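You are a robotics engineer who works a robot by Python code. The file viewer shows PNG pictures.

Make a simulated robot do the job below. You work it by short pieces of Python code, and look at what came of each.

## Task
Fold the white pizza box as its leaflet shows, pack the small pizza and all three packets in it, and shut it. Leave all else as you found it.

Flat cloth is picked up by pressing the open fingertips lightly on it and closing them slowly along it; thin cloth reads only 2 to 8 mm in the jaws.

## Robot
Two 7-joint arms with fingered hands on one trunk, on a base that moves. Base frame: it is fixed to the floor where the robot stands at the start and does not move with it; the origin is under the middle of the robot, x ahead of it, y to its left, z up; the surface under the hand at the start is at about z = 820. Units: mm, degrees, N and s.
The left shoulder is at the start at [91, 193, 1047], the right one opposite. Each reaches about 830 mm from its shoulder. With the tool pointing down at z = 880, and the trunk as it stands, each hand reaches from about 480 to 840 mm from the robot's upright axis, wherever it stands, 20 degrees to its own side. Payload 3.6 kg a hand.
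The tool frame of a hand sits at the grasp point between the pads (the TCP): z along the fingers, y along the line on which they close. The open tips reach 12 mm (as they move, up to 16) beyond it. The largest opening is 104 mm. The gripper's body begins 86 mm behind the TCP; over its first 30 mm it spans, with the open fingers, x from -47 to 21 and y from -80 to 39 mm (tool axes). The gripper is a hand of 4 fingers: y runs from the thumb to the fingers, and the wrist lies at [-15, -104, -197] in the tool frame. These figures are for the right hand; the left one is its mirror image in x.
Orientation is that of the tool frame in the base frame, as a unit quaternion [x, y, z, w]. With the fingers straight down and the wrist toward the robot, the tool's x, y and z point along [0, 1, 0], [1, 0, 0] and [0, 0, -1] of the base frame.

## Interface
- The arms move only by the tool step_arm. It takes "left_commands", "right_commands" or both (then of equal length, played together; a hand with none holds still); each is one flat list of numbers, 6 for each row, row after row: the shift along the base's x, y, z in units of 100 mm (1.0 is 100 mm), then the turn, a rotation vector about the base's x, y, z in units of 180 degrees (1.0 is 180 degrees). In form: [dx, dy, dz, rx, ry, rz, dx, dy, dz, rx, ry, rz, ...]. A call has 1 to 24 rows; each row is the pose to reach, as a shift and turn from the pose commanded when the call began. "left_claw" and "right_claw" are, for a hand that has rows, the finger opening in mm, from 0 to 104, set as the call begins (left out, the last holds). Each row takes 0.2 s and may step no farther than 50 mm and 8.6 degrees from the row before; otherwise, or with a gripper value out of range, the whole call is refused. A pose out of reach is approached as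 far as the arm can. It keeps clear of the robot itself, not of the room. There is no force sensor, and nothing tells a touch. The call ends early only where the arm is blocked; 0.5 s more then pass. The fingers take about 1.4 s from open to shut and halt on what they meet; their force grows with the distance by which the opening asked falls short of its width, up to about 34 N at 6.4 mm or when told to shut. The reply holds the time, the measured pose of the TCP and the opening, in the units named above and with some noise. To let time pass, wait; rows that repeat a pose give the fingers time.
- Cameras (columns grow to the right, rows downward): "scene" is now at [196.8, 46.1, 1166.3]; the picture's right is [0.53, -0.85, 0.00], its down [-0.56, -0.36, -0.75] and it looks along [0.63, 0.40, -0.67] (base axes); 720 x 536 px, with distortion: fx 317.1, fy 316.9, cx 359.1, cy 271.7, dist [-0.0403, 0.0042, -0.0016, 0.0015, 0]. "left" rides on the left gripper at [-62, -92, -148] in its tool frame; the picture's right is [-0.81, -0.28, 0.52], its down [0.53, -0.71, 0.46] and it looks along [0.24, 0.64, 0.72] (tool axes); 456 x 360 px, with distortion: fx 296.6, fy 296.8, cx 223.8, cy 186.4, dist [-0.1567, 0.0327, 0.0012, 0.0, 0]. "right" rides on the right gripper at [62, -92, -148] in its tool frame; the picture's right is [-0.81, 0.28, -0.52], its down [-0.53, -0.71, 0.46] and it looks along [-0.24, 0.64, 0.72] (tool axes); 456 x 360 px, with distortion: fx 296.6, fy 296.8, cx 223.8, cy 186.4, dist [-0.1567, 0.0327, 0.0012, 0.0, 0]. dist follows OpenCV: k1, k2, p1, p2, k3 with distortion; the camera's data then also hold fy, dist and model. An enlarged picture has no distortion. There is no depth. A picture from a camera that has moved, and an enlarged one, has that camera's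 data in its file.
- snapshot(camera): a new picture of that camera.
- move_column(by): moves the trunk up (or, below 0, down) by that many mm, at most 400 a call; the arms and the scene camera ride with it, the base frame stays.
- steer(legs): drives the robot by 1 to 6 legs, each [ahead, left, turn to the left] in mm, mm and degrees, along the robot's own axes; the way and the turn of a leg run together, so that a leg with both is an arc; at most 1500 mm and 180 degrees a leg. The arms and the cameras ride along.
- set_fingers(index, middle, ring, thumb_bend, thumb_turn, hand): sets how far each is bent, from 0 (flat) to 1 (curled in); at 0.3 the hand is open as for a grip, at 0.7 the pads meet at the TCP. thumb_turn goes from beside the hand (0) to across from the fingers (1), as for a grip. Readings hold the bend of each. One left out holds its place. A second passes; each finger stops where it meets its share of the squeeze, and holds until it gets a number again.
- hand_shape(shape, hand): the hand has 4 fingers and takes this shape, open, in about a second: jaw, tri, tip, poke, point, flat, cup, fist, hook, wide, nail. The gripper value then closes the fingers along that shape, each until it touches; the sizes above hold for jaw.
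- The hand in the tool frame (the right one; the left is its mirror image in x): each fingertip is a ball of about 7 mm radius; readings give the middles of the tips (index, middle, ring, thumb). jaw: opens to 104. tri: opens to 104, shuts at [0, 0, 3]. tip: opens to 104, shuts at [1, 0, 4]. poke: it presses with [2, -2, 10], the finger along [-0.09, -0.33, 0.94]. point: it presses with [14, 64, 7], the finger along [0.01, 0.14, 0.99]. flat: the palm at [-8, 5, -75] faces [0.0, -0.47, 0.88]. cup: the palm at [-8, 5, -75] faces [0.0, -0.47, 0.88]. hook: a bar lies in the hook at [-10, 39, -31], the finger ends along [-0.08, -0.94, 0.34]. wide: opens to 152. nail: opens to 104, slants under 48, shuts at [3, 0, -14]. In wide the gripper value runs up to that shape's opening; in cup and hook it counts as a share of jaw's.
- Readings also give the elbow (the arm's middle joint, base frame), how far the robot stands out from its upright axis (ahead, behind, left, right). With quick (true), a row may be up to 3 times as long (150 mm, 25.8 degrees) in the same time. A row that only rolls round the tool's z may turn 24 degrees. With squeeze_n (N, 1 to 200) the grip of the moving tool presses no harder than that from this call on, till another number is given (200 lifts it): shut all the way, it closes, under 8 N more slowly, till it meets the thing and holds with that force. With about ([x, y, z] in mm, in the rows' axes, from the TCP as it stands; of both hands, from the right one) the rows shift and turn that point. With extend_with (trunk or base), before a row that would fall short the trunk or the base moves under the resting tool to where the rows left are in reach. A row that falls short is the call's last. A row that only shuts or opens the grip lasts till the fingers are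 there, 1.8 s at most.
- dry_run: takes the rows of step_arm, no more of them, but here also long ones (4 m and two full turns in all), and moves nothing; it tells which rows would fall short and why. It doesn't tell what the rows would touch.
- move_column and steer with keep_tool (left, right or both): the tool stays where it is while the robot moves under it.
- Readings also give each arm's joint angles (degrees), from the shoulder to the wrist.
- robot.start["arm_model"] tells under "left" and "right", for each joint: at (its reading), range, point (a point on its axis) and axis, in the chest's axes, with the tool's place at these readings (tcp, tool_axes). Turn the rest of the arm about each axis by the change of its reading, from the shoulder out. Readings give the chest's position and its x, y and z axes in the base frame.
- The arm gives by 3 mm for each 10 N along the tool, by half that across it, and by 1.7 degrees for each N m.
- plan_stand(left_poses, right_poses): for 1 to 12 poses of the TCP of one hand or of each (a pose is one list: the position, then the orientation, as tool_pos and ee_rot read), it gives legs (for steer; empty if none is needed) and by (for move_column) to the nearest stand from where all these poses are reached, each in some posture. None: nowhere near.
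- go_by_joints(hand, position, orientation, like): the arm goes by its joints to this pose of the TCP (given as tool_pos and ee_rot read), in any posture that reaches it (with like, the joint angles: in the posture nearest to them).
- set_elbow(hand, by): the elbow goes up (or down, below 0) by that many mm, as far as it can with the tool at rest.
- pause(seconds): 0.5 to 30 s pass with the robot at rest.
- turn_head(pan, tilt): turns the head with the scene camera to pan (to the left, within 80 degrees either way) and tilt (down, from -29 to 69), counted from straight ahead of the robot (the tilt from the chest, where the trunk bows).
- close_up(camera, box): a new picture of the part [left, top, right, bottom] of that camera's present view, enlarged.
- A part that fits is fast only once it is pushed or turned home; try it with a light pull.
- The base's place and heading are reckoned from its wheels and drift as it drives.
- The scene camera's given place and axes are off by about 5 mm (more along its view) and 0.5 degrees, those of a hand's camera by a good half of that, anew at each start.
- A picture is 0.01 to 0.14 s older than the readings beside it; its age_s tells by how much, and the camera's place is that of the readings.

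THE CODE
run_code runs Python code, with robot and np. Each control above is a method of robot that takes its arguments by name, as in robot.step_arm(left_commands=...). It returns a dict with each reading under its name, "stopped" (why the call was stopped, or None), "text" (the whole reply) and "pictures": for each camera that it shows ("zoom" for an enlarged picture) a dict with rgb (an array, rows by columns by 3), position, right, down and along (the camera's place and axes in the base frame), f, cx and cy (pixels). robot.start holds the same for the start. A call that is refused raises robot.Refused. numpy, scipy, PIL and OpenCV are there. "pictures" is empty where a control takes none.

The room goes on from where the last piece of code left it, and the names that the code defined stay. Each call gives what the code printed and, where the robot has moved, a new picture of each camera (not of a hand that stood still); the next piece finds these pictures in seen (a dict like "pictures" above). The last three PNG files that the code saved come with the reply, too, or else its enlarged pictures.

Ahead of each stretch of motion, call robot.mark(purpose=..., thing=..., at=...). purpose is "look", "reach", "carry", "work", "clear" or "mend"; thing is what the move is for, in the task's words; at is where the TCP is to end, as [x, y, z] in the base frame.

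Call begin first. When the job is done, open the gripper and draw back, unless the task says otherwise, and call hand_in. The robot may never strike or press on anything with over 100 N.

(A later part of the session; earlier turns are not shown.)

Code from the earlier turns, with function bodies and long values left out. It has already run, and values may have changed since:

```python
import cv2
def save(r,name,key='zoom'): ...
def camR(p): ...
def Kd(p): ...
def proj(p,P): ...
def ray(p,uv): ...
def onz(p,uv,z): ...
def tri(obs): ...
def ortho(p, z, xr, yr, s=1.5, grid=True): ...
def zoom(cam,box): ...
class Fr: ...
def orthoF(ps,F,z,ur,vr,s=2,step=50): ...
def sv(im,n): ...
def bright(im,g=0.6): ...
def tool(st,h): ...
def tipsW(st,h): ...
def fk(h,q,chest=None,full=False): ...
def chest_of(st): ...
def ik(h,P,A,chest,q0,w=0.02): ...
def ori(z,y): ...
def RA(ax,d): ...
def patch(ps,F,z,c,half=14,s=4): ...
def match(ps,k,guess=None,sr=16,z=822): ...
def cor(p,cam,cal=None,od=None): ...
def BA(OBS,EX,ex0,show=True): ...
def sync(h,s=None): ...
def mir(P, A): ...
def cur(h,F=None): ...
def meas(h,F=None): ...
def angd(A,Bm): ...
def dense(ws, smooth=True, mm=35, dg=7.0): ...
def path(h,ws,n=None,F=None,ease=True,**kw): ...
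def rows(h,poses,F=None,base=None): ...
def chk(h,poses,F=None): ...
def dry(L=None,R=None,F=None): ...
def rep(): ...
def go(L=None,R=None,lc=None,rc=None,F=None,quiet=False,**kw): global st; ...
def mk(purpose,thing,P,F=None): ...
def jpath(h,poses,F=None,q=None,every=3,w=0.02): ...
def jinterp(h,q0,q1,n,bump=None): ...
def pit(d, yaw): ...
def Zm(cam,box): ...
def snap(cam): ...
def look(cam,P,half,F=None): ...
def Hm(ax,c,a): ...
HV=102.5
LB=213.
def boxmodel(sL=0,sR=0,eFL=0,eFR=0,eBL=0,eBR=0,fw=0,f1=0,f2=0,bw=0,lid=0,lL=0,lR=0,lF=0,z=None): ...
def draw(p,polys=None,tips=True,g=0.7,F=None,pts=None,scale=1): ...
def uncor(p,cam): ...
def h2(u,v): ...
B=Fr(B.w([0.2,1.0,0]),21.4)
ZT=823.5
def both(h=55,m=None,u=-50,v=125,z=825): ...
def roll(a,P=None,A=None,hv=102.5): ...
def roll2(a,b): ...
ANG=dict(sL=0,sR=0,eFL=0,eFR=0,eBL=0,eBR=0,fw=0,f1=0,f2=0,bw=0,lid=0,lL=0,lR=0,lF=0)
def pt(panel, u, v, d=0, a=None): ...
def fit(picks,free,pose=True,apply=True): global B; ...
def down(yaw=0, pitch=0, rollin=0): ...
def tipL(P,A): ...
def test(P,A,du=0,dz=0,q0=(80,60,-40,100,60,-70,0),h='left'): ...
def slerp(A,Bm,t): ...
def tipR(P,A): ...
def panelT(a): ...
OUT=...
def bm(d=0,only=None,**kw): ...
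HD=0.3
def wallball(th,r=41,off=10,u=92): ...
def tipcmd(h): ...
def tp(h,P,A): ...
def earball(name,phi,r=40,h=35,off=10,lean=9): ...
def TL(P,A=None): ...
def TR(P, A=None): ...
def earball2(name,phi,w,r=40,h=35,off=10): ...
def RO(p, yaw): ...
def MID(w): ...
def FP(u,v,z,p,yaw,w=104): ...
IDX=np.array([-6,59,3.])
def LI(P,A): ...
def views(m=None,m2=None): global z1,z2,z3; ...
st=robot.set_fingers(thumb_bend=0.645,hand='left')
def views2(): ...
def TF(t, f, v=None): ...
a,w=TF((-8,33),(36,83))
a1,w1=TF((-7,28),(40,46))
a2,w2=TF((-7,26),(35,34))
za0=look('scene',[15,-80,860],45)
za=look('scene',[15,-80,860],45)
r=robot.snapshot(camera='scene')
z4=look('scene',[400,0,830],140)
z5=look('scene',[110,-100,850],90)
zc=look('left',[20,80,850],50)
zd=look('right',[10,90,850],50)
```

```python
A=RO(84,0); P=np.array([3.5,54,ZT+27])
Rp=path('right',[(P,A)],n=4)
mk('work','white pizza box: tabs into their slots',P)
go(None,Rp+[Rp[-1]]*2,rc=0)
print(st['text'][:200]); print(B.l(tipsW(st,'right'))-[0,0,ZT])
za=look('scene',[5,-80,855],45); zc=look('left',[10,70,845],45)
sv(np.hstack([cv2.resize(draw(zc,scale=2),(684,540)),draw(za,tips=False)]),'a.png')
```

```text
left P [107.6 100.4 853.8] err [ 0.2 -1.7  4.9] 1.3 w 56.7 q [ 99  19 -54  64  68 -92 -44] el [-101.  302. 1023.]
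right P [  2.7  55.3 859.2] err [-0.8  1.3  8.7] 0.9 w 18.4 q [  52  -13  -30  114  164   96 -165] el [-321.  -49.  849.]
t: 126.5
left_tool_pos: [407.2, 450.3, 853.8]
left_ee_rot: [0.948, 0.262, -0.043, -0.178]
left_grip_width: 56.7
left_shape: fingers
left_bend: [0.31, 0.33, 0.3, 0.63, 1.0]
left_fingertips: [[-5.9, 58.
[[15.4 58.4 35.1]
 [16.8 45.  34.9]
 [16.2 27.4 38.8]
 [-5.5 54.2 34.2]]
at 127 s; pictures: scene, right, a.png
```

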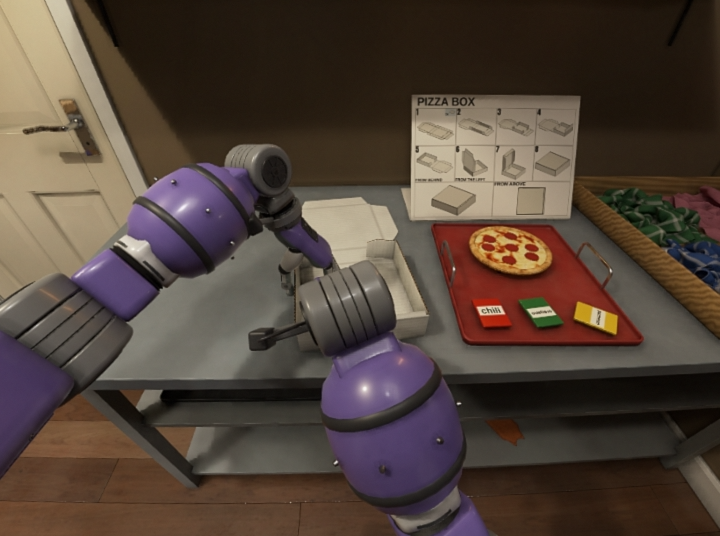

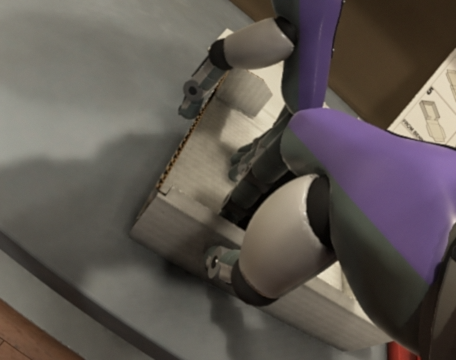

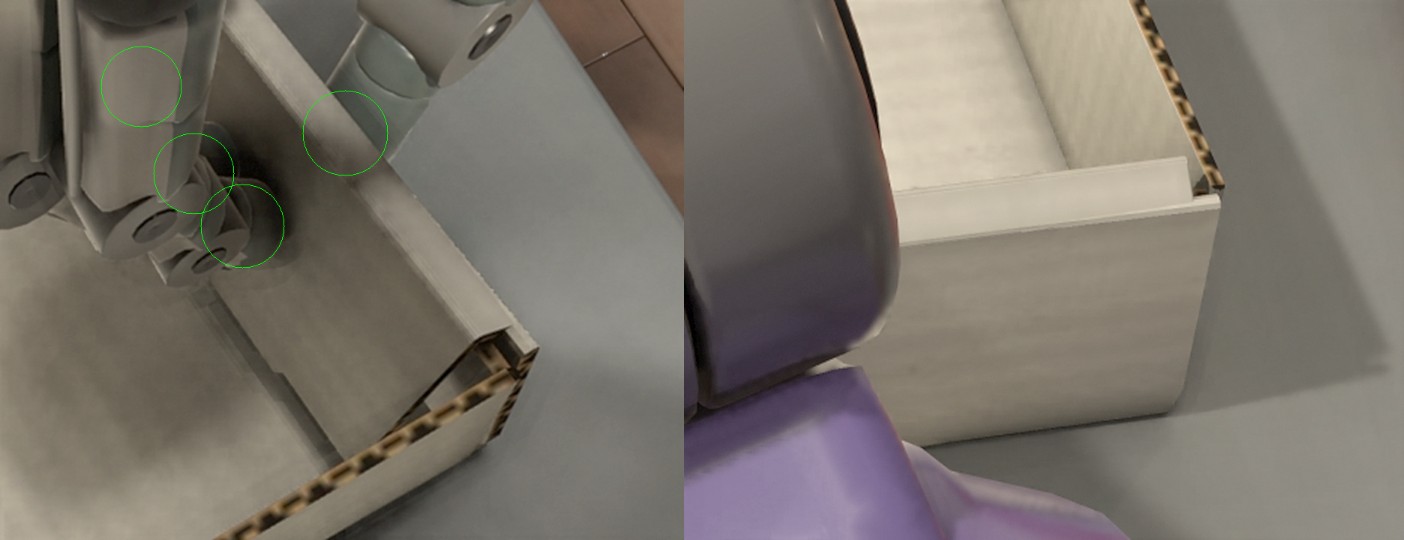

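```python
go(None,[(np.array([8,54,ZT+28]),A),(np.array([10,54,ZT+22]),A),(np.array([10,54,ZT+18]),A),(np.array([10,54,ZT+18]),A)],rc=24)
print(B.l(tipsW(st,'right'))-[0,0,ZT])
go(None,[(np.array([5,54,ZT+19]),A)]+[(np.array([2.5,54,ZT+19]),A)]*4,rc=0)
print(st['text'][-300:]); print(B.l(tipsW(st,'right'))-[0,0,ZT])
za=look('scene',[5,-80,855],45); zc=look('left',[10,70,845],45)
sv(np.hstack([cv2.resize(draw(zc,scale=2),(684,540)),draw(za,tips=False)]),'a.png')
```

```text
left P [107.7 100.3 853.8] err [ 0.3 -1.9  4.9] 1.2 w 56.6 q [ 99  19 -54  64  69 -92 -44] el [-101.  302. 1023.]
right P [  7.6  53.3 843.1] err [-2.4 -0.7  1.6] 0.2 w 25.0 q [  51  -12  -30  112  164   94 -164] el [-321.  -50.  847.]
[[23.8 57.6 18.1]
 [24.3 42.3 19.1]
 [24.3 26.9 21.5]
 [-7.  53.4 17.7]]
left P [107.6 100.3 853.6] err [ 0.2 -1.8  4.7] 1.2 w 57.0 q [ 99  19 -54  64  69 -92 -45] el [-101.  302. 1023.]
right P [  2.1  52.1 841.8] err [-0.4 -1.9 -0.7] 0.3 w 11.9 q [  50  -12  -30  113  164   94 -164] el [-324.  -51.  846.]
0.0, 0.0]
trunk travel left (down, up): [-356.0, 181.0]
robot x, y, heading: [-126.8, 140.0, 20.1]
stands out: [667.0, 272.0, 350.0, 260.0]
chest position: [-65.7, 162.6, 1132.8]
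chest axes: [[0.8008, 0.2982, -0.5194], [-0.3491, 0.9371, -0.0001], [0.4868, 0.1814, 0.8545]]
head pan, tilt: [0.1, 40.1]
[[14.3 56.7 16.5]
 [14.6 41.8 16.9]
 [14.4 24.  19.5]
 [-3.9 52.7 17.5]]
at 129 s; pictures: scene, right, a.png
```

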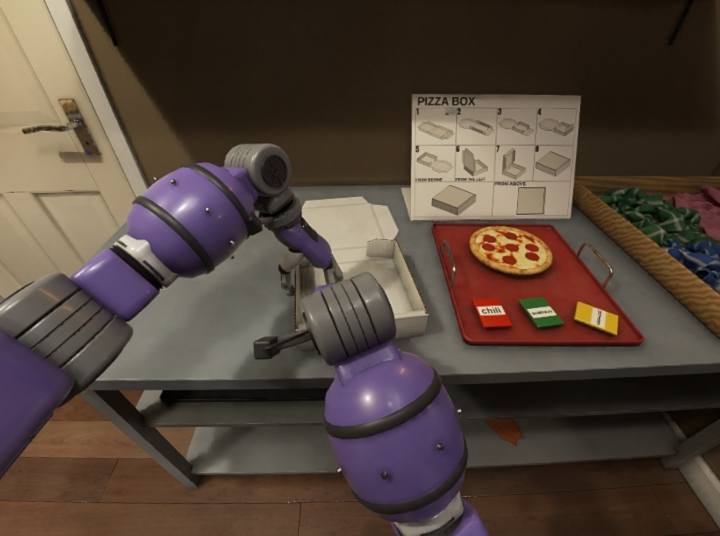

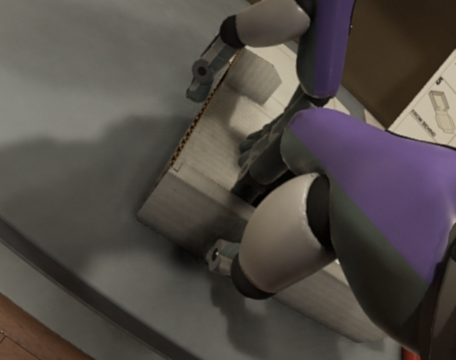

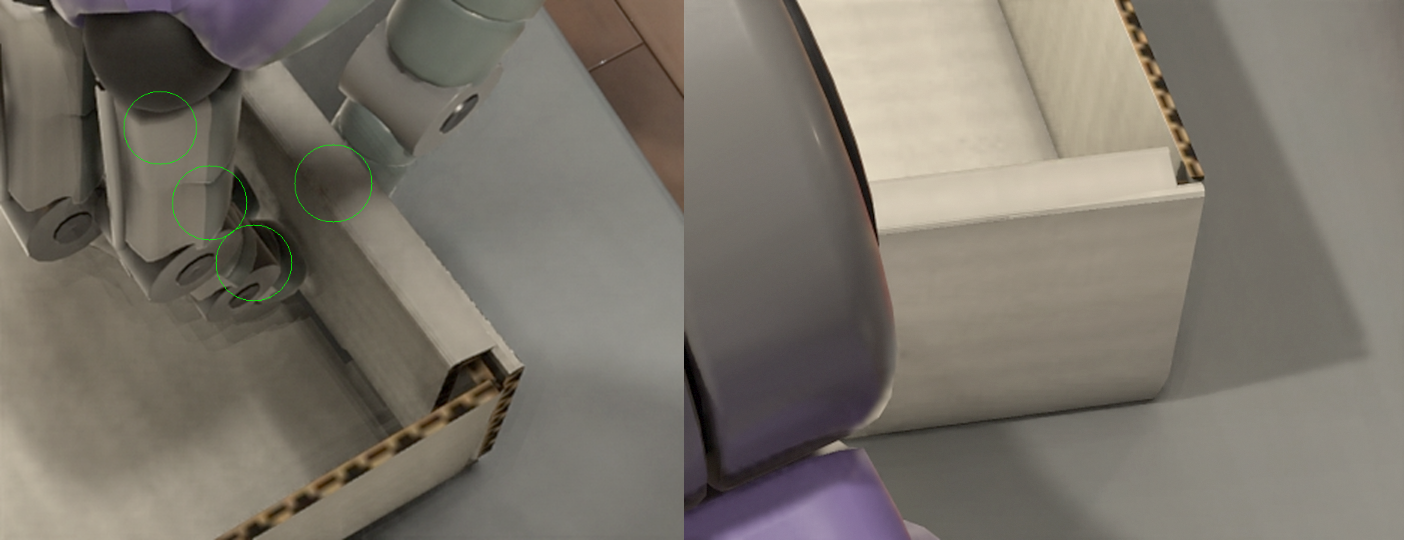

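```python
print(st['text'][:120], st['stopped'])
zc=look('left',[6,80,828],20); zd=look('left',[3,95,872],18)
sv(np.hstack([draw(zc,scale=2,g=0.5,tips=False),draw(zd,scale=2,tips=False)]),'a.png')
```

```text
t: 129.1
left_tool_pos: [407.3, 450.2, 853.6]
left_ee_rot: [0.949, 0.258, -0.044, -0.176]
left_grip_width: 57.0
left_sha None
at 129 s; pictures: a.png
```

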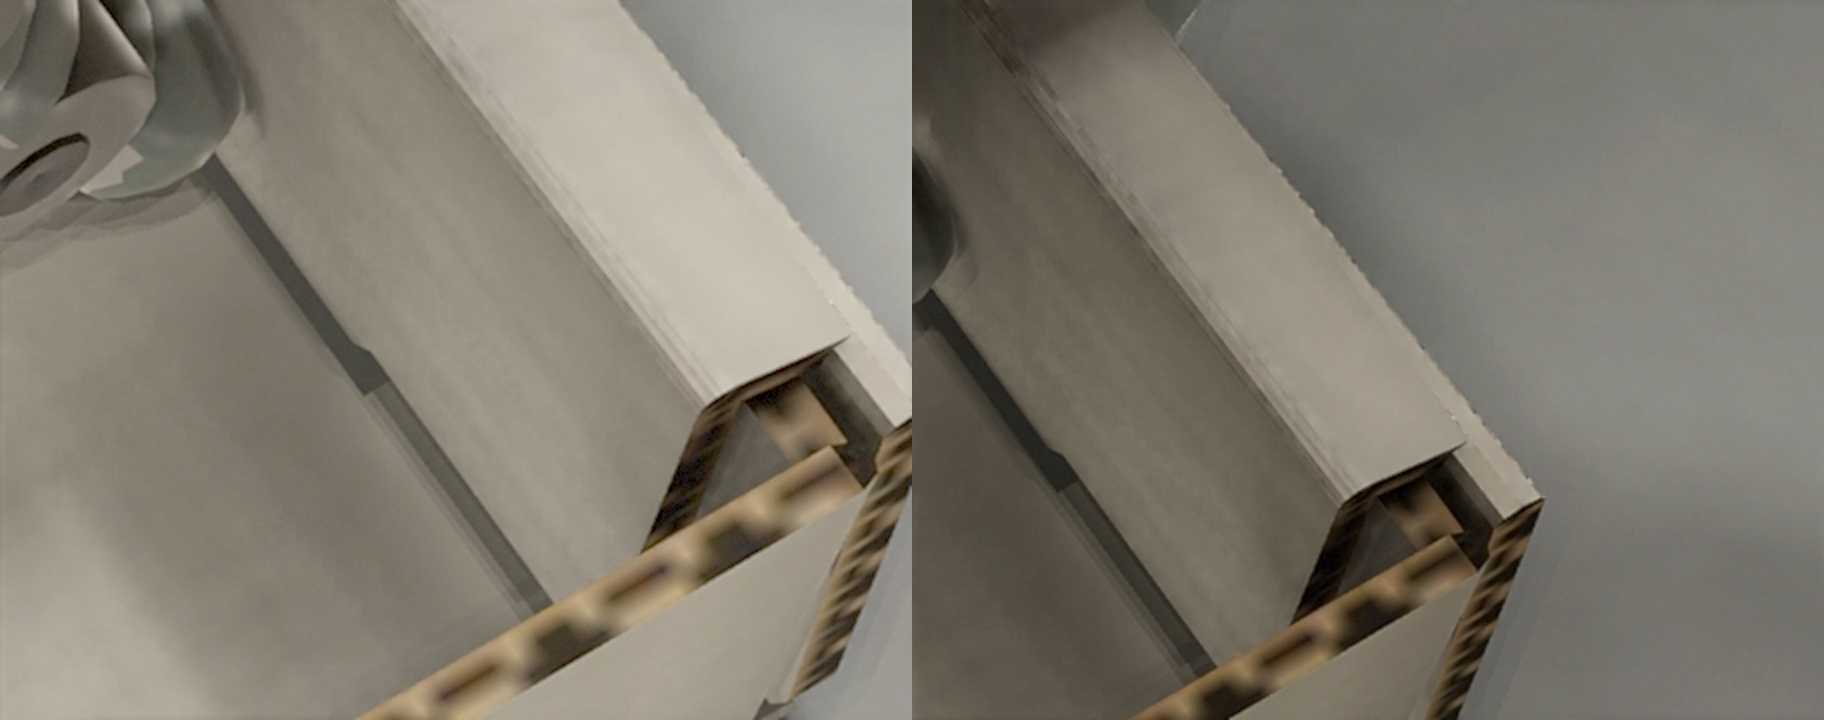

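```python
AP=down(90,8,0)
PL,AL=cur('left'); t0=PL+AL@IDX
Lp=path('left',[LI(t0+[0,0,30],AL),LI(t0+[-12,12,68],slerp(AL,AP,0.4)),LI((30,92,ZT+86),AP),LI((5,89,ZT+76),AP)],n=12)
dry(Lp+[LI((5,89,ZT+50),AP)],None)
mk('reach','white pizza box: top of the front wall',Lp[-1][0])
go(Lp,None,lc=90)
print(st['left_fingertips'],B.l(tipsW(st,'left'))-[0,0,ZT])
zd=look('right',[3,88,880],35); zc=look('left',[3,80,870],50)
m=bm(3,only=['fw','f1','sL'],f1=72)
sv(np.hstack([draw(zc,m,scale=2),draw(zd,m,scale=2)]),'a.png')
```

```text
every row is in reach
left fingertips at the last pose, as now bent (base frame): [[323.0, 390.0, 875.0], [336.0, 403.0, 873.0], [351.0, 407.0, 876.0], [290.0, 454.0, 866.0]]
left P [ 11.2 148.8 894.7] err [0.2 0.9 0.4] 0.3 w 92.1 q [ 74  43 -31 101  91 -82 -42] el [-189.  446.  968.]
right P [  2.7  52.7 843.1] err [ 0.2 -1.3  0.6] 0.2 w 10.9 q [  50  -12  -30  113  164   94 -164] el [-326.  -53.  842.]
[[-5.9, 52.2, 3.9], [11.2, 51.7, 3.9], [26.7, 53.4, -0.2], [-0.4, -52.7, 2.4]] [[  5.4  96.5  74.8]
 [ 22.5  97.1  74.7]
 [ 38.   96.   79.1]
 [ 10.6 200.6  61.3]]
at 132 s; pictures: scene, left, a.png
```

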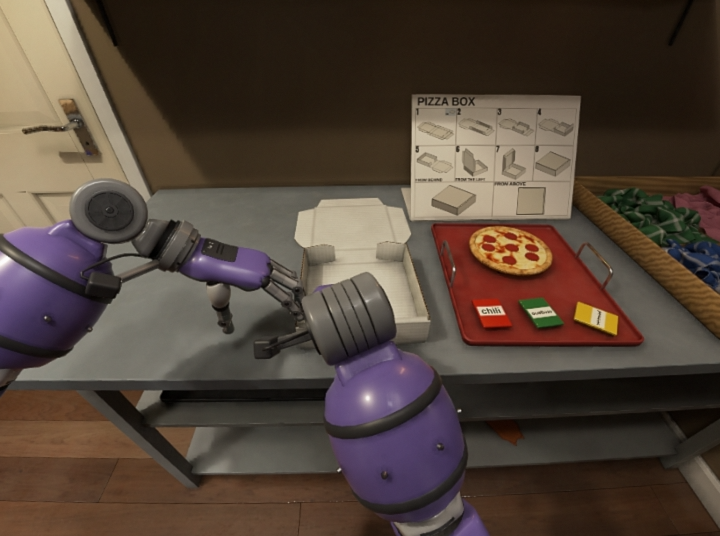

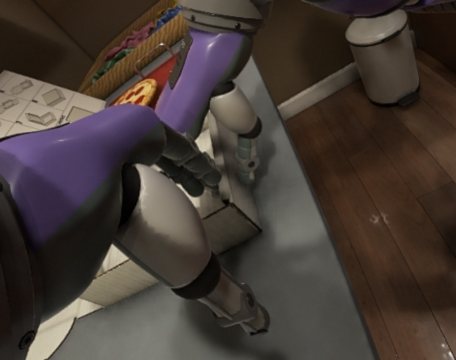

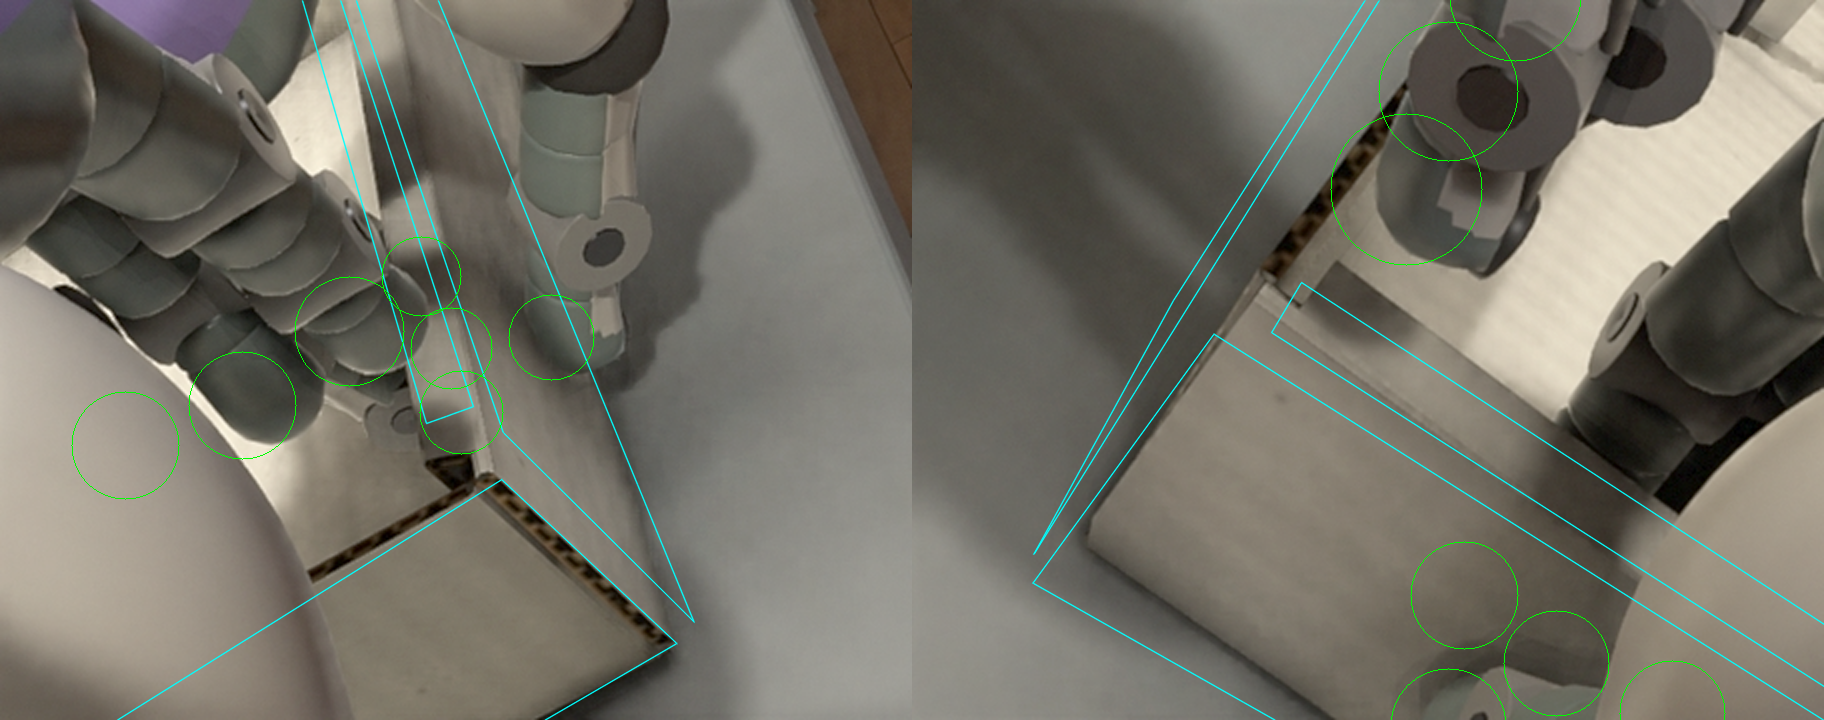

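```python
z4=look('scene',[400,0,830],140); z5=look('scene',[110,-100,850],110)
sv(np.hstack([draw(z4,bm(),tips=False),draw(z5,bm(3,only=['sR','floor','fw']),tips=False)]),'a.png')
```

```text
at 132 s; pictures: a.png
```

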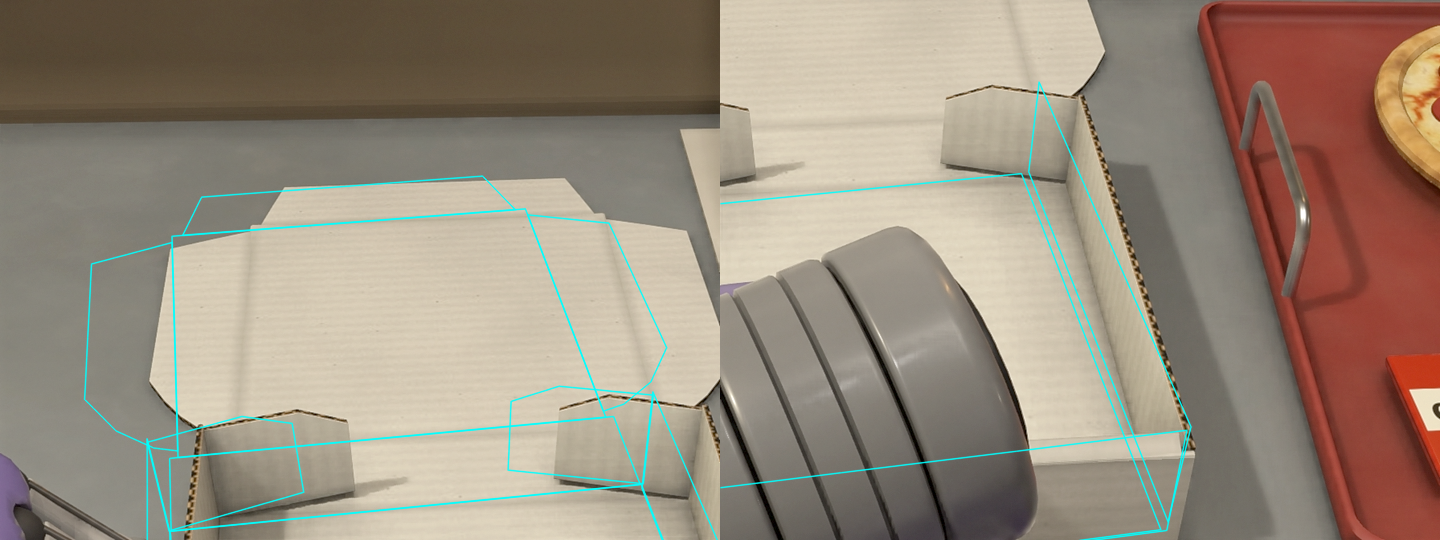

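```python
fit([(z4,(284,188),('lF',512,81)),(z4,(565,179),('lF',512,-81)),(z4,(686,231),('lR',445.5,-141)),(z4,(172,247),('lL',445.5,141)),(z4,(201,426),('sL',210.5,153.5,1.5)),(z5,(362,97),('sR',210.5,-153.5,1.5)),(z5,(473,449),('sR',1,-153.5,1.5)),
     (z4,(347,421),('eBL',270,142,0)),(z4,(560,410),('eBR',270,-142,0)),(zc,(244,238),('sL',1,153.5,1.5)),(zd,(178,137),('sL',1,153.5,1.5))],['sL','sR','eBL','eBR'])
print(B.ang,B.l(tipsW(st,'left'))[0]-[0,0,ZT],B.l(tipsW(st,'right'))-[0,0,ZT])
IDX=np.array(st['left_fingertips'][0])
AP=cur('left')[1]
Lp=path('left',[LI((3.5,90,ZT+66),AP)],n=2)+[LI((3.5,90,ZT+z),AP) for z in(61,57,53,53)]
mk('work','white pizza box: top of the front wall',Lp[-1][0])
go(Lp,None)
print(st['left_fingertips'],B.l(tipsW(st,'left'))-[0,0,ZT],B.l(tipsW(st,'right'))-[0,0,ZT])
zd=look('right',[3,88,872],30); zc=look('left',[3,90,870],30)
sv(np.hstack([draw(zc,scale=2),draw(zd,scale=2)]),'a.png'); sv(draw(look('scene',[5,-85,860],35)),'b.png')
```

```text
shift [-2.9 -1.8 -5.1] {'sL': np.float64(88.7), 'sR': np.float64(91.7), 'eBL': np.float64(77.0), 'eBR': np.float64(71.3)} res [0.4 0.1 1.1 2.1 0.6 1.3 1.6 0.2 0.1 5.  2.9]
24.43768688075607 [-0.5 98.7 74.8] [[13.  60.4 17.9]
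 [12.5 45.2 18. ]
 [13.7 29.  21.9]
 [-5.5 55.6 18.3]]
left P [  5.5 143.5 877.4] err [0.7 0.9 4.3] 0.8 w 92.4 q [ 73  42 -32  99  90 -80 -44] el [-224.  420.  961.]
right P [  0.6  53.1 842.5] err [ 0.2 -3.   0. ] 0.2 w 10.9 q [  50  -12  -30  113  164   94 -164] el [-317.  -79.  842.]
[[-6.4, 52.9, 4.4], [11.2, 51.7, 3.9], [26.7, 53.4, -0.2], [-0.4, -52.7, 2.4]] [[  3.8  90.2  57.6]
 [ 21.2  93.   58. ]
 [ 36.8  93.3  62.3]
 [  0.5 194.9  43.5]] [[12.9 58.6 17.3]
 [12.4 43.4 17.4]
 [13.5 27.3 21.2]
 [-5.6 53.9 17.7]]
at 134 s; pictures: scene, left, a.png, b.png
```

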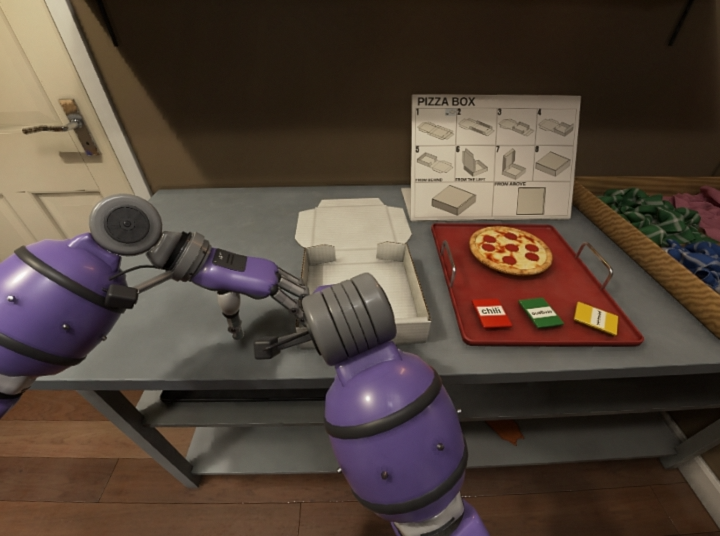

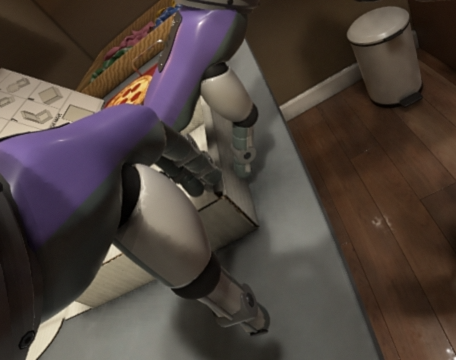

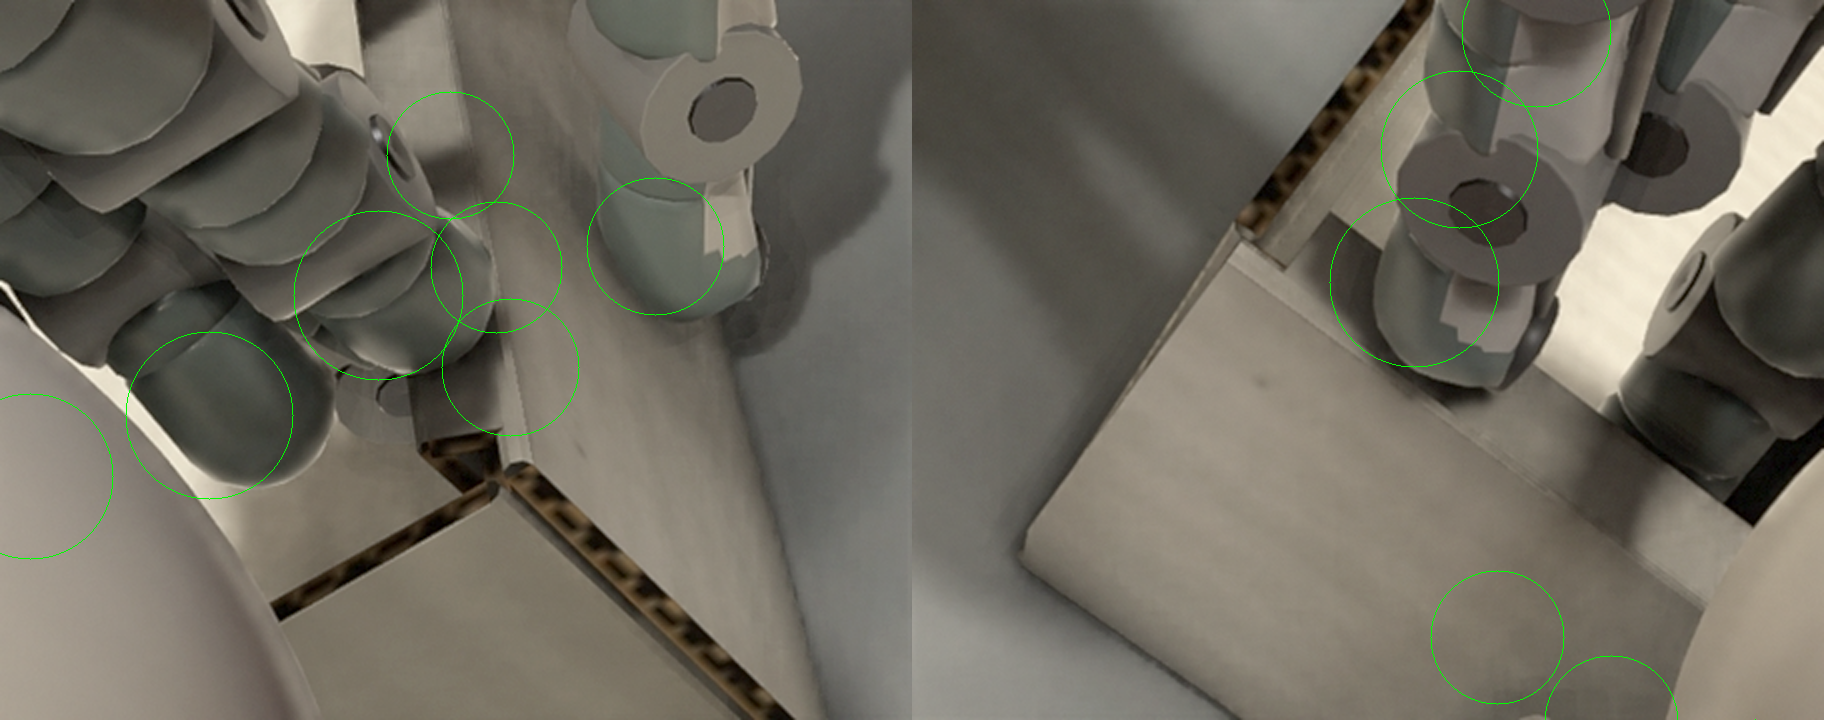

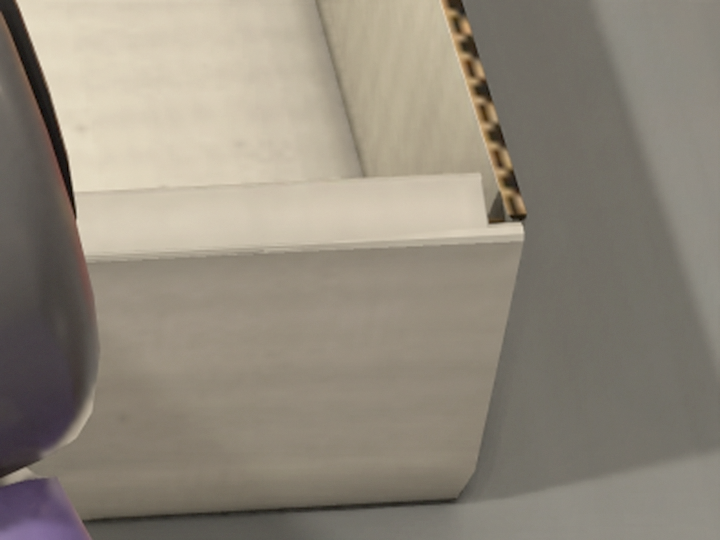

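```python
import inspect
print(B.ang, B.o, ANG)
print(st.keys())
ps={c:snap(c) for c in ('scene','left','right')}
for c in ps:
    from PIL import Image
    Image.fromarray(ps[c]['rgb']).save(f'/tmp/{c}.png')
```

```text
24.43768688075607 [361.5 306.9   0. ] {'sL': np.float64(88.6784965831828), 'sR': np.float64(91.70664336183047), 'eFL': 90, 'eFR': 90, 'eBL': np.float64(76.95298972704722), 'eBR': np.float64(71.26254157741639), 'fw': np.float64(90.72121032231703), 'f1': 60, 'f2': np.float64(99.00263724108606), 'bw': 0, 'lid': 0, 'lL': 0, 'lR': 0, 'lF': 0}
dict_keys(['stopped', 'text', 't', 'left_tool_pos', 'left_ee_rot', 'left_grip_width', 'left_shape', 'left_bend', 'left_fingertips', 'left_joint angles', 'left_elbow', 'right_tool_pos', 'right_ee_rot', 'right_grip_width', 'right_shape', 'right_bend', 'right_fingertips', 'right_joint angles', 'right_elbow', "left joints allow a turn about the tool's z of", 'trunk travel left (down, up)', 'robot x, y, heading', 'stands out', 'chest position', 'chest axes', 'head pan, tilt', 'pictures'])
at 134 s; pictures: scene.png, left.png, right.png
```

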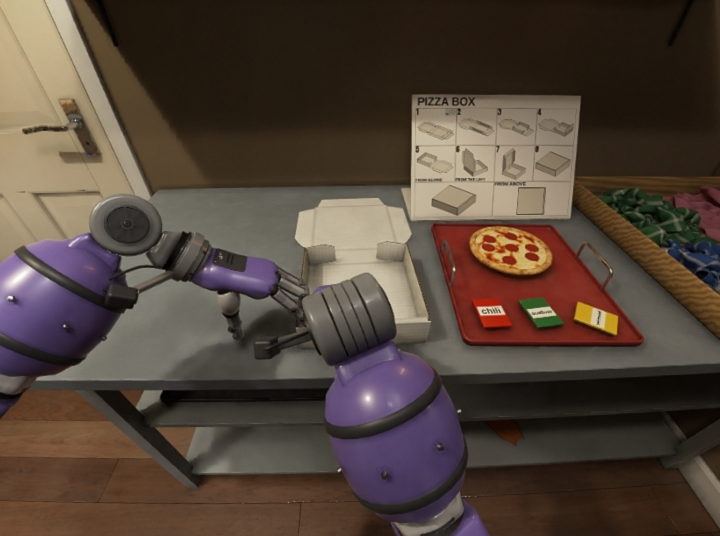

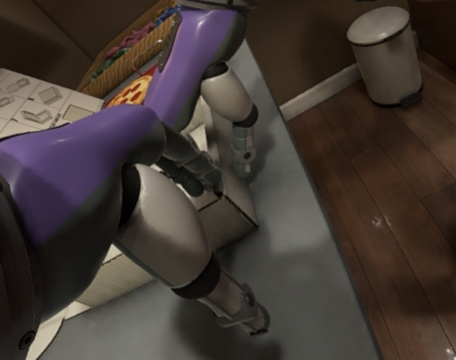

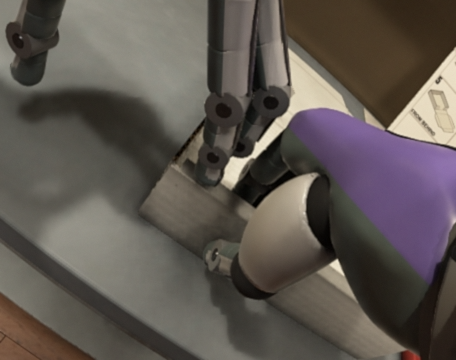

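```python
print(OUT)
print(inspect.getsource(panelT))
rep()
print(B.l(tipsW(st,'left')).round(1) if False else np.array([B.l(t) for t in tipsW(st,'left')]).round(1))
print(np.array([B.l(t) for t in tipsW(st,'right')]).round(1))
a=look('right',(3,85,ZT+45),45); sv(draw(a,bm(only=['fw','f1','f2'])),'a')
b=look('left',(3,85,ZT+45),45); sv(draw(b,None),'b')
c=Zm('scene',(405,90,585,224)); sv(bright(c['rgb'],0.9),'c')
```

```text
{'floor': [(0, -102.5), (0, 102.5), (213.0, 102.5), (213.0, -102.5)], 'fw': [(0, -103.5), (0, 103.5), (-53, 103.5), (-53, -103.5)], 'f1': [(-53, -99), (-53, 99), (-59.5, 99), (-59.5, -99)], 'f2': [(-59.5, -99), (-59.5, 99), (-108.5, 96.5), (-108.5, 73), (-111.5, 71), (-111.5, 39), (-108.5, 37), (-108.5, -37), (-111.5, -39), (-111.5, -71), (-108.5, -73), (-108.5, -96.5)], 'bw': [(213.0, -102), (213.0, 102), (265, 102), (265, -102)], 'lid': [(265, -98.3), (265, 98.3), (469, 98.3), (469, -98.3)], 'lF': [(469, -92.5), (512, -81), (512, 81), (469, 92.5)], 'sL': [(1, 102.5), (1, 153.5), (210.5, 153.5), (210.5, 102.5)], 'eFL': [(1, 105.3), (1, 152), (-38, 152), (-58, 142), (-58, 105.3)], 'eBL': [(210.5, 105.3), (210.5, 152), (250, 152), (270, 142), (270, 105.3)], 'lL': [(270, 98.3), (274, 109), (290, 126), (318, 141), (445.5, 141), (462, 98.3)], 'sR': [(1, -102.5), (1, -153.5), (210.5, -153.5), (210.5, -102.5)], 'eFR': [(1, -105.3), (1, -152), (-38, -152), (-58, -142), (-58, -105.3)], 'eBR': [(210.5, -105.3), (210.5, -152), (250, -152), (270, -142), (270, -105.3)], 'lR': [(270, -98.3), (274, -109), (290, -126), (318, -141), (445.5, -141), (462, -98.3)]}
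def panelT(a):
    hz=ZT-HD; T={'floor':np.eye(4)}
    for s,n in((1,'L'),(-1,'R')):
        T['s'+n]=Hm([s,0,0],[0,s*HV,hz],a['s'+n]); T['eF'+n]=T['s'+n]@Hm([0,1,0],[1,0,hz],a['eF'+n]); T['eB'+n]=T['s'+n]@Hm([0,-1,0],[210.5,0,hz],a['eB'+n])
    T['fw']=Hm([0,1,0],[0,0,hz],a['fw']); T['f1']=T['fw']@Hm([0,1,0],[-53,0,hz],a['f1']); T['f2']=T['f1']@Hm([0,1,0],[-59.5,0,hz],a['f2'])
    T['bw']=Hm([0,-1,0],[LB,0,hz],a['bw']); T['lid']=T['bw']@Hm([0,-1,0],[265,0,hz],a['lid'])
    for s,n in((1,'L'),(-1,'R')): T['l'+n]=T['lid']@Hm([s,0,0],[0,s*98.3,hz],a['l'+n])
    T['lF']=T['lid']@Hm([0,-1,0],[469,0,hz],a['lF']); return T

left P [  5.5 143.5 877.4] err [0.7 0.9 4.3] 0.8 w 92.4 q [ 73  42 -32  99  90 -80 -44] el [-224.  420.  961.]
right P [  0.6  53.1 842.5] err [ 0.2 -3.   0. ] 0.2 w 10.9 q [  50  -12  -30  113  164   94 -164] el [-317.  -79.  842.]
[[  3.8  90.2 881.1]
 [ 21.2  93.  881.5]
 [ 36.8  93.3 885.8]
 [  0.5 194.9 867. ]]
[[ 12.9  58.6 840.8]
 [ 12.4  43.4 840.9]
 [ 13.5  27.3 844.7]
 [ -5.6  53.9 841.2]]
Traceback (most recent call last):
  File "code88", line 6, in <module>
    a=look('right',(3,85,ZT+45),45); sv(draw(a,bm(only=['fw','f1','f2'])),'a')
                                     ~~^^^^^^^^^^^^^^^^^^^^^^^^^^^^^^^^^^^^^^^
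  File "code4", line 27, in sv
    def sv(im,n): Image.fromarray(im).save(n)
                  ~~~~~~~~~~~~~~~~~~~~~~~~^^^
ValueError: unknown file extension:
at 134 s; pictures: 500_zoom.png
```

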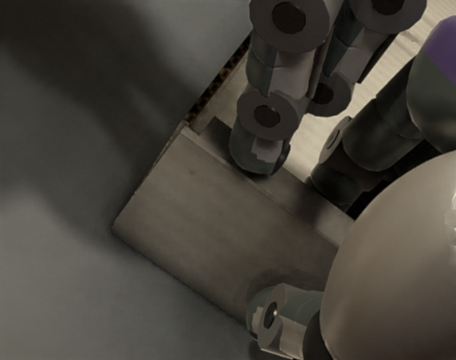

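```python
b=look('left',(3,85,ZT+40),45); sv(draw(b,None),'b.png')
c=Zm('scene',(405,90,585,224)); sv(bright(c['rgb'],0.9),'c.png')
d=Zm('scene',(370,290,450,350)); sv(bright(d['rgb'],0.7),'d.png')
```

```text
at 134 s; pictures: b.png, c.png, d.png
```

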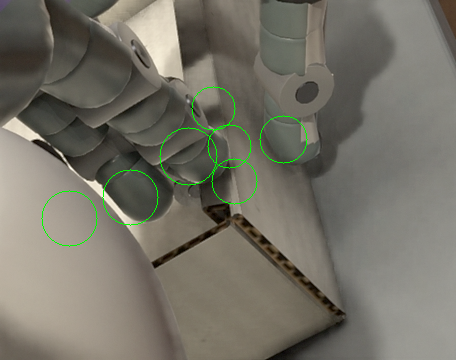

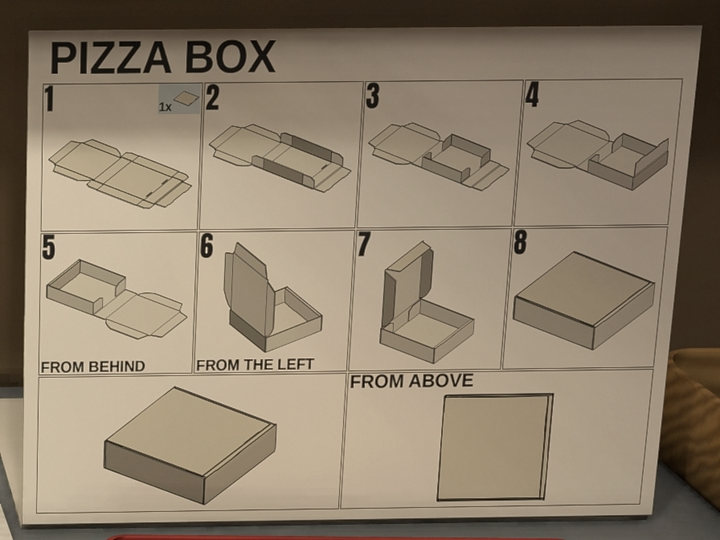

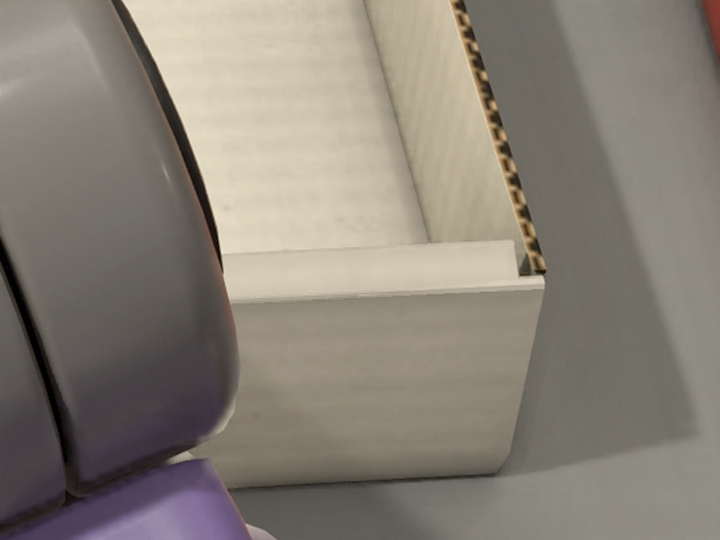

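```python
d=Zm('scene',(408,312,440,346)); 
im=draw(d,None,tips=False)
for f1,col in((90,(0,255,0)),(60,(255,0,0))):
    a=dict(ANG); a.update(f1=f1,f2=180-f1,fw=90)
    for m in[('f1',-53,-99,3),('f1',-59.5,-99,3),('f1',-59.5,-99,0),('fw',-53,-103.5,3),('fw',-53,-103.5,0),('fw',0,-103.5,3),('f2',-59.5,-99,3),('sR',1,-153.5,0),('sR',1,-153.5,3)]:
        P=pt(*m,a=a); uv=proj(d,B.w(P))[0]; print(f1,m,P.round(1),uv.round())
        cv2.drawMarker(im,tuple(int(x) for x in uv),col,cv2.MARKER_CROSS,9,1)
sv(im,'d.png')
e=look('left',(3,99,ZT+52),20); sv(draw(e,None,tips=False),'e.png')
f=look('right',(3,99,ZT+52),20); sv(draw(f,None,tips=False),'f.png')
print(HD,HV,LB)
```

```text
90 ('f1', -53, -99, 3) [ -0.  -99.  878.9] [436. 128.]
90 ('f1', -59.5, -99, 3) [  6.5 -99.  878.9] [421.  81.]
90 ('f1', -59.5, -99, 0) [  6.5 -99.  875.9] [417. 100.]
90 ('fw', -53, -103.5, 3) [  -2.7 -103.5  876.2] [480. 162.]
90 ('fw', -53, -103.5, 0) [   0.3 -103.5  876.2] [473. 140.]
90 ('fw', 0, -103.5, 3) [  -2.7 -103.5  823.2] [410. 475.]
90 ('f2', -59.5, -99, 3) [  9.2 -99.  876.2] [412.  79.]
90 ('sR', 1, -153.5, 0) [   1.  -100.7  874.2] [443. 150.]
90 ('sR', 1, -153.5, 3) [   1.  -103.7  874.3] [471. 148.]
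60 ('f1', -53, -99, 3) [ -1.4 -99.  878.5] [438. 140.]
60 ('f1', -59.5, -99, 3) [  4.3 -99.  881.8] [430.  79.]
60 ('f1', -59.5, -99, 0) [  5.8 -99.  879.2] [423.  85.]
60 ('fw', -53, -103.5, 3) [  -2.7 -103.5  876.2] [480. 162.]
60 ('fw', -53, -103.5, 0) [   0.3 -103.5  876.2] [473. 140.]
60 ('fw', 0, -103.5, 3) [  -2.7 -103.5  823.2] [410. 475.]
60 ('f2', -59.5, -99, 3) [  8.3 -99.  879.4] [418.  65.]
60 ('sR', 1, -153.5, 0) [   1.  -100.7  874.2] [443. 150.]
60 ('sR', 1, -153.5, 3) [   1.  -103.7  874.3] [471. 148.]
0.3 102.5 213.0
at 134 s; pictures: d.png, e.png, f.png
```

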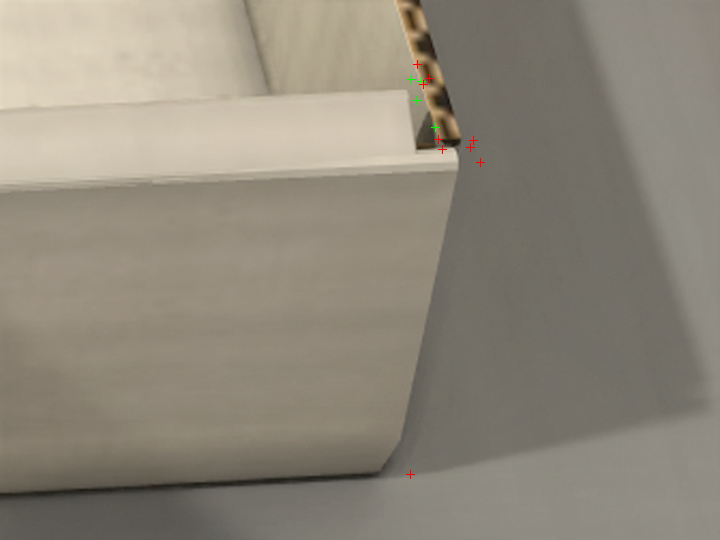

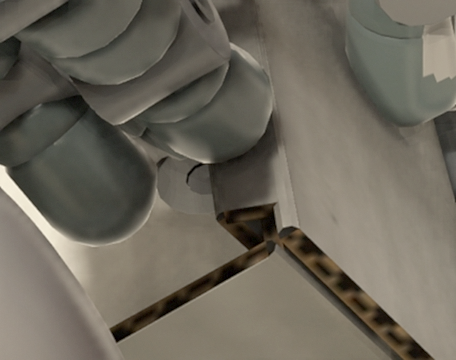

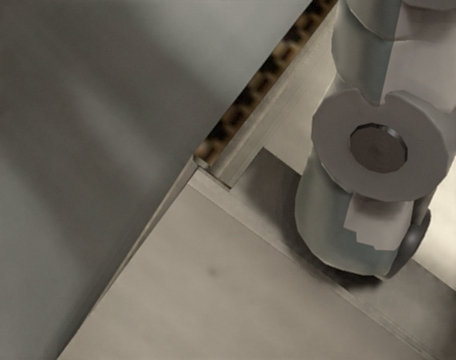

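```python
PL,AL=cur('left'); PR,AR=cur('right')
mk('work','inner front wall, tabs into slots',PL+[0,0,-5])
L=[(PL+[0.5,0,-2],AL),(PL+[1,0,-4],AL),(PL+[1,0,-5],AL)]
R=[(PR+[0,0,-2],AR),(PR+[0,0,-4],AR),(PR+[0,0,-5],AR)]
go(L,R)
print(st['text'][:600])
print(np.array([B.l(t) for t in tipsW(st,'left')]).round(1))
print(np.array([B.l(t) for t in tipsW(st,'right')]).round(1))
d=Zm('scene',(408,312,440,346)); sv(draw(d,None,tips=False),'d.png')
e=look('left',(3,99,ZT+52),20); sv(draw(e,None,tips=False),'e.png')
f=look('right',(3,99,ZT+52),20); sv(draw(f,None,tips=False),'f.png')
```

```text
left P [  5.1 143.5 875.3] err [-0.7  1.   7.2] 1.7 w 91.8 q [ 72  42 -32  99  91 -80 -45] el [-224.  419.  956.]
right P [  0.1  56.  842.3] err [-0.3 -0.   4.8] 0.3 w 11.5 q [  50  -12  -31  113  164   94 -164] el [-319.  -79.  843.]
t: 134.4
left_tool_pos: [306.7, 439.7, 875.3]
left_ee_rot: [0.964, 0.251, 0.023, 0.081]
left_grip_width: 91.8
left_shape: jaw
left_bend: [0.35, 0.35, 0.35, 0.34, 0.98]
left_fingertips: [[-6.3, 54.0, 2.8], [11.2, 51.7, 3.9], [26.7, 53.4, -0.2], [-0.4, -52.7, 2.4]]
left_joint angles: [72.5, 41.7, -31.7, 98.8, 90.6, -79.8, -45.4]
left_elbow: [-16.1, 595.2, 956.3]
right_tool_pos: [338.4, 358.0, 842.3]
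right_ee_rot: [0.503, 0.863, 0.048, 0.027]
right_grip_width: 11.5
right_shape: jaw
right_bend: [0.68, 0.68, 0.69, 0.67, 1.0]
right_fingertips: [[2.6, 11.9, 2.8], [-9.9, 10.9, 2.7], [-26.9, 10.8, -1.2
[[  3.2  89.5 881.6]
 [ 20.5  93.  880.2]
 [ 36.   93.3 884.6]
 [  0.4 194.9 864.1]]
[[ 12.   59.7 840.8]
 [ 12.1  47.2 840.8]
 [ 13.1  30.2 844.6]
 [ -5.4  54.6 841.4]]
at 134 s; pictures: scene, d.png, e.png, f.png
```

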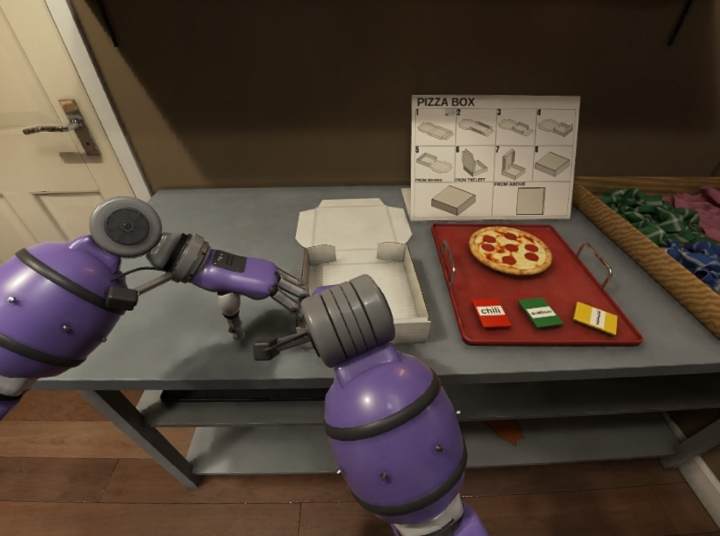

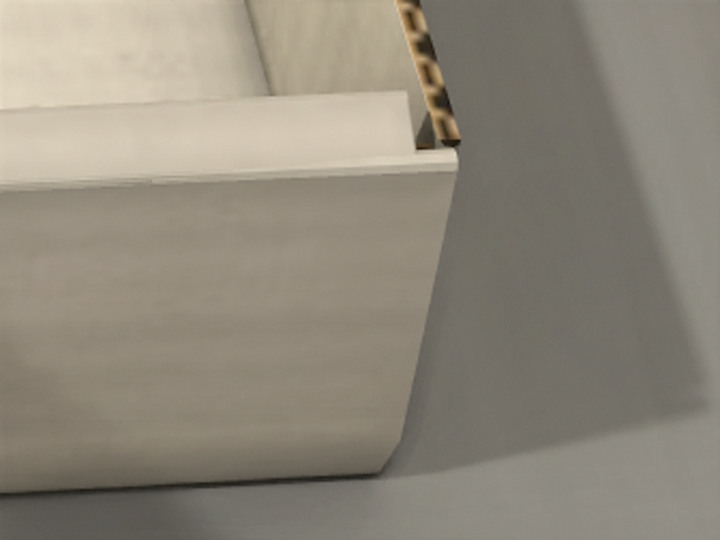

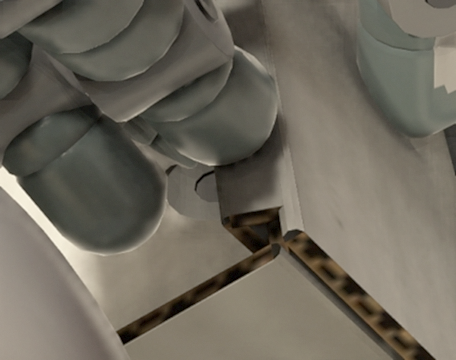

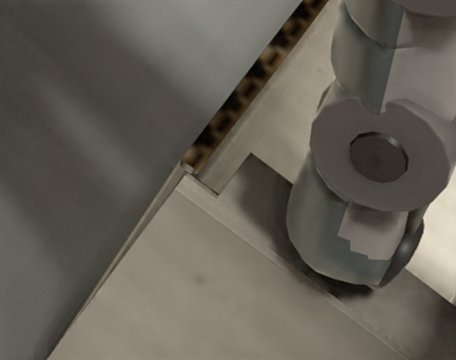

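```python
e=look('left',(3,100,ZT+52),11); sv(draw(e,None,tips=False,scale=2,g=0.55),'e.png')
f=look('right',(3,100,ZT+52),11); sv(draw(f,None,tips=False,scale=2,g=0.55),'f.png')
print(B.l(e['position']),B.l(f['position']))
```

```text
[ -68.6  258.7 1003.4] [-110.2  104.5  979.1]
at 134 s; pictures: e.png, f.png
```

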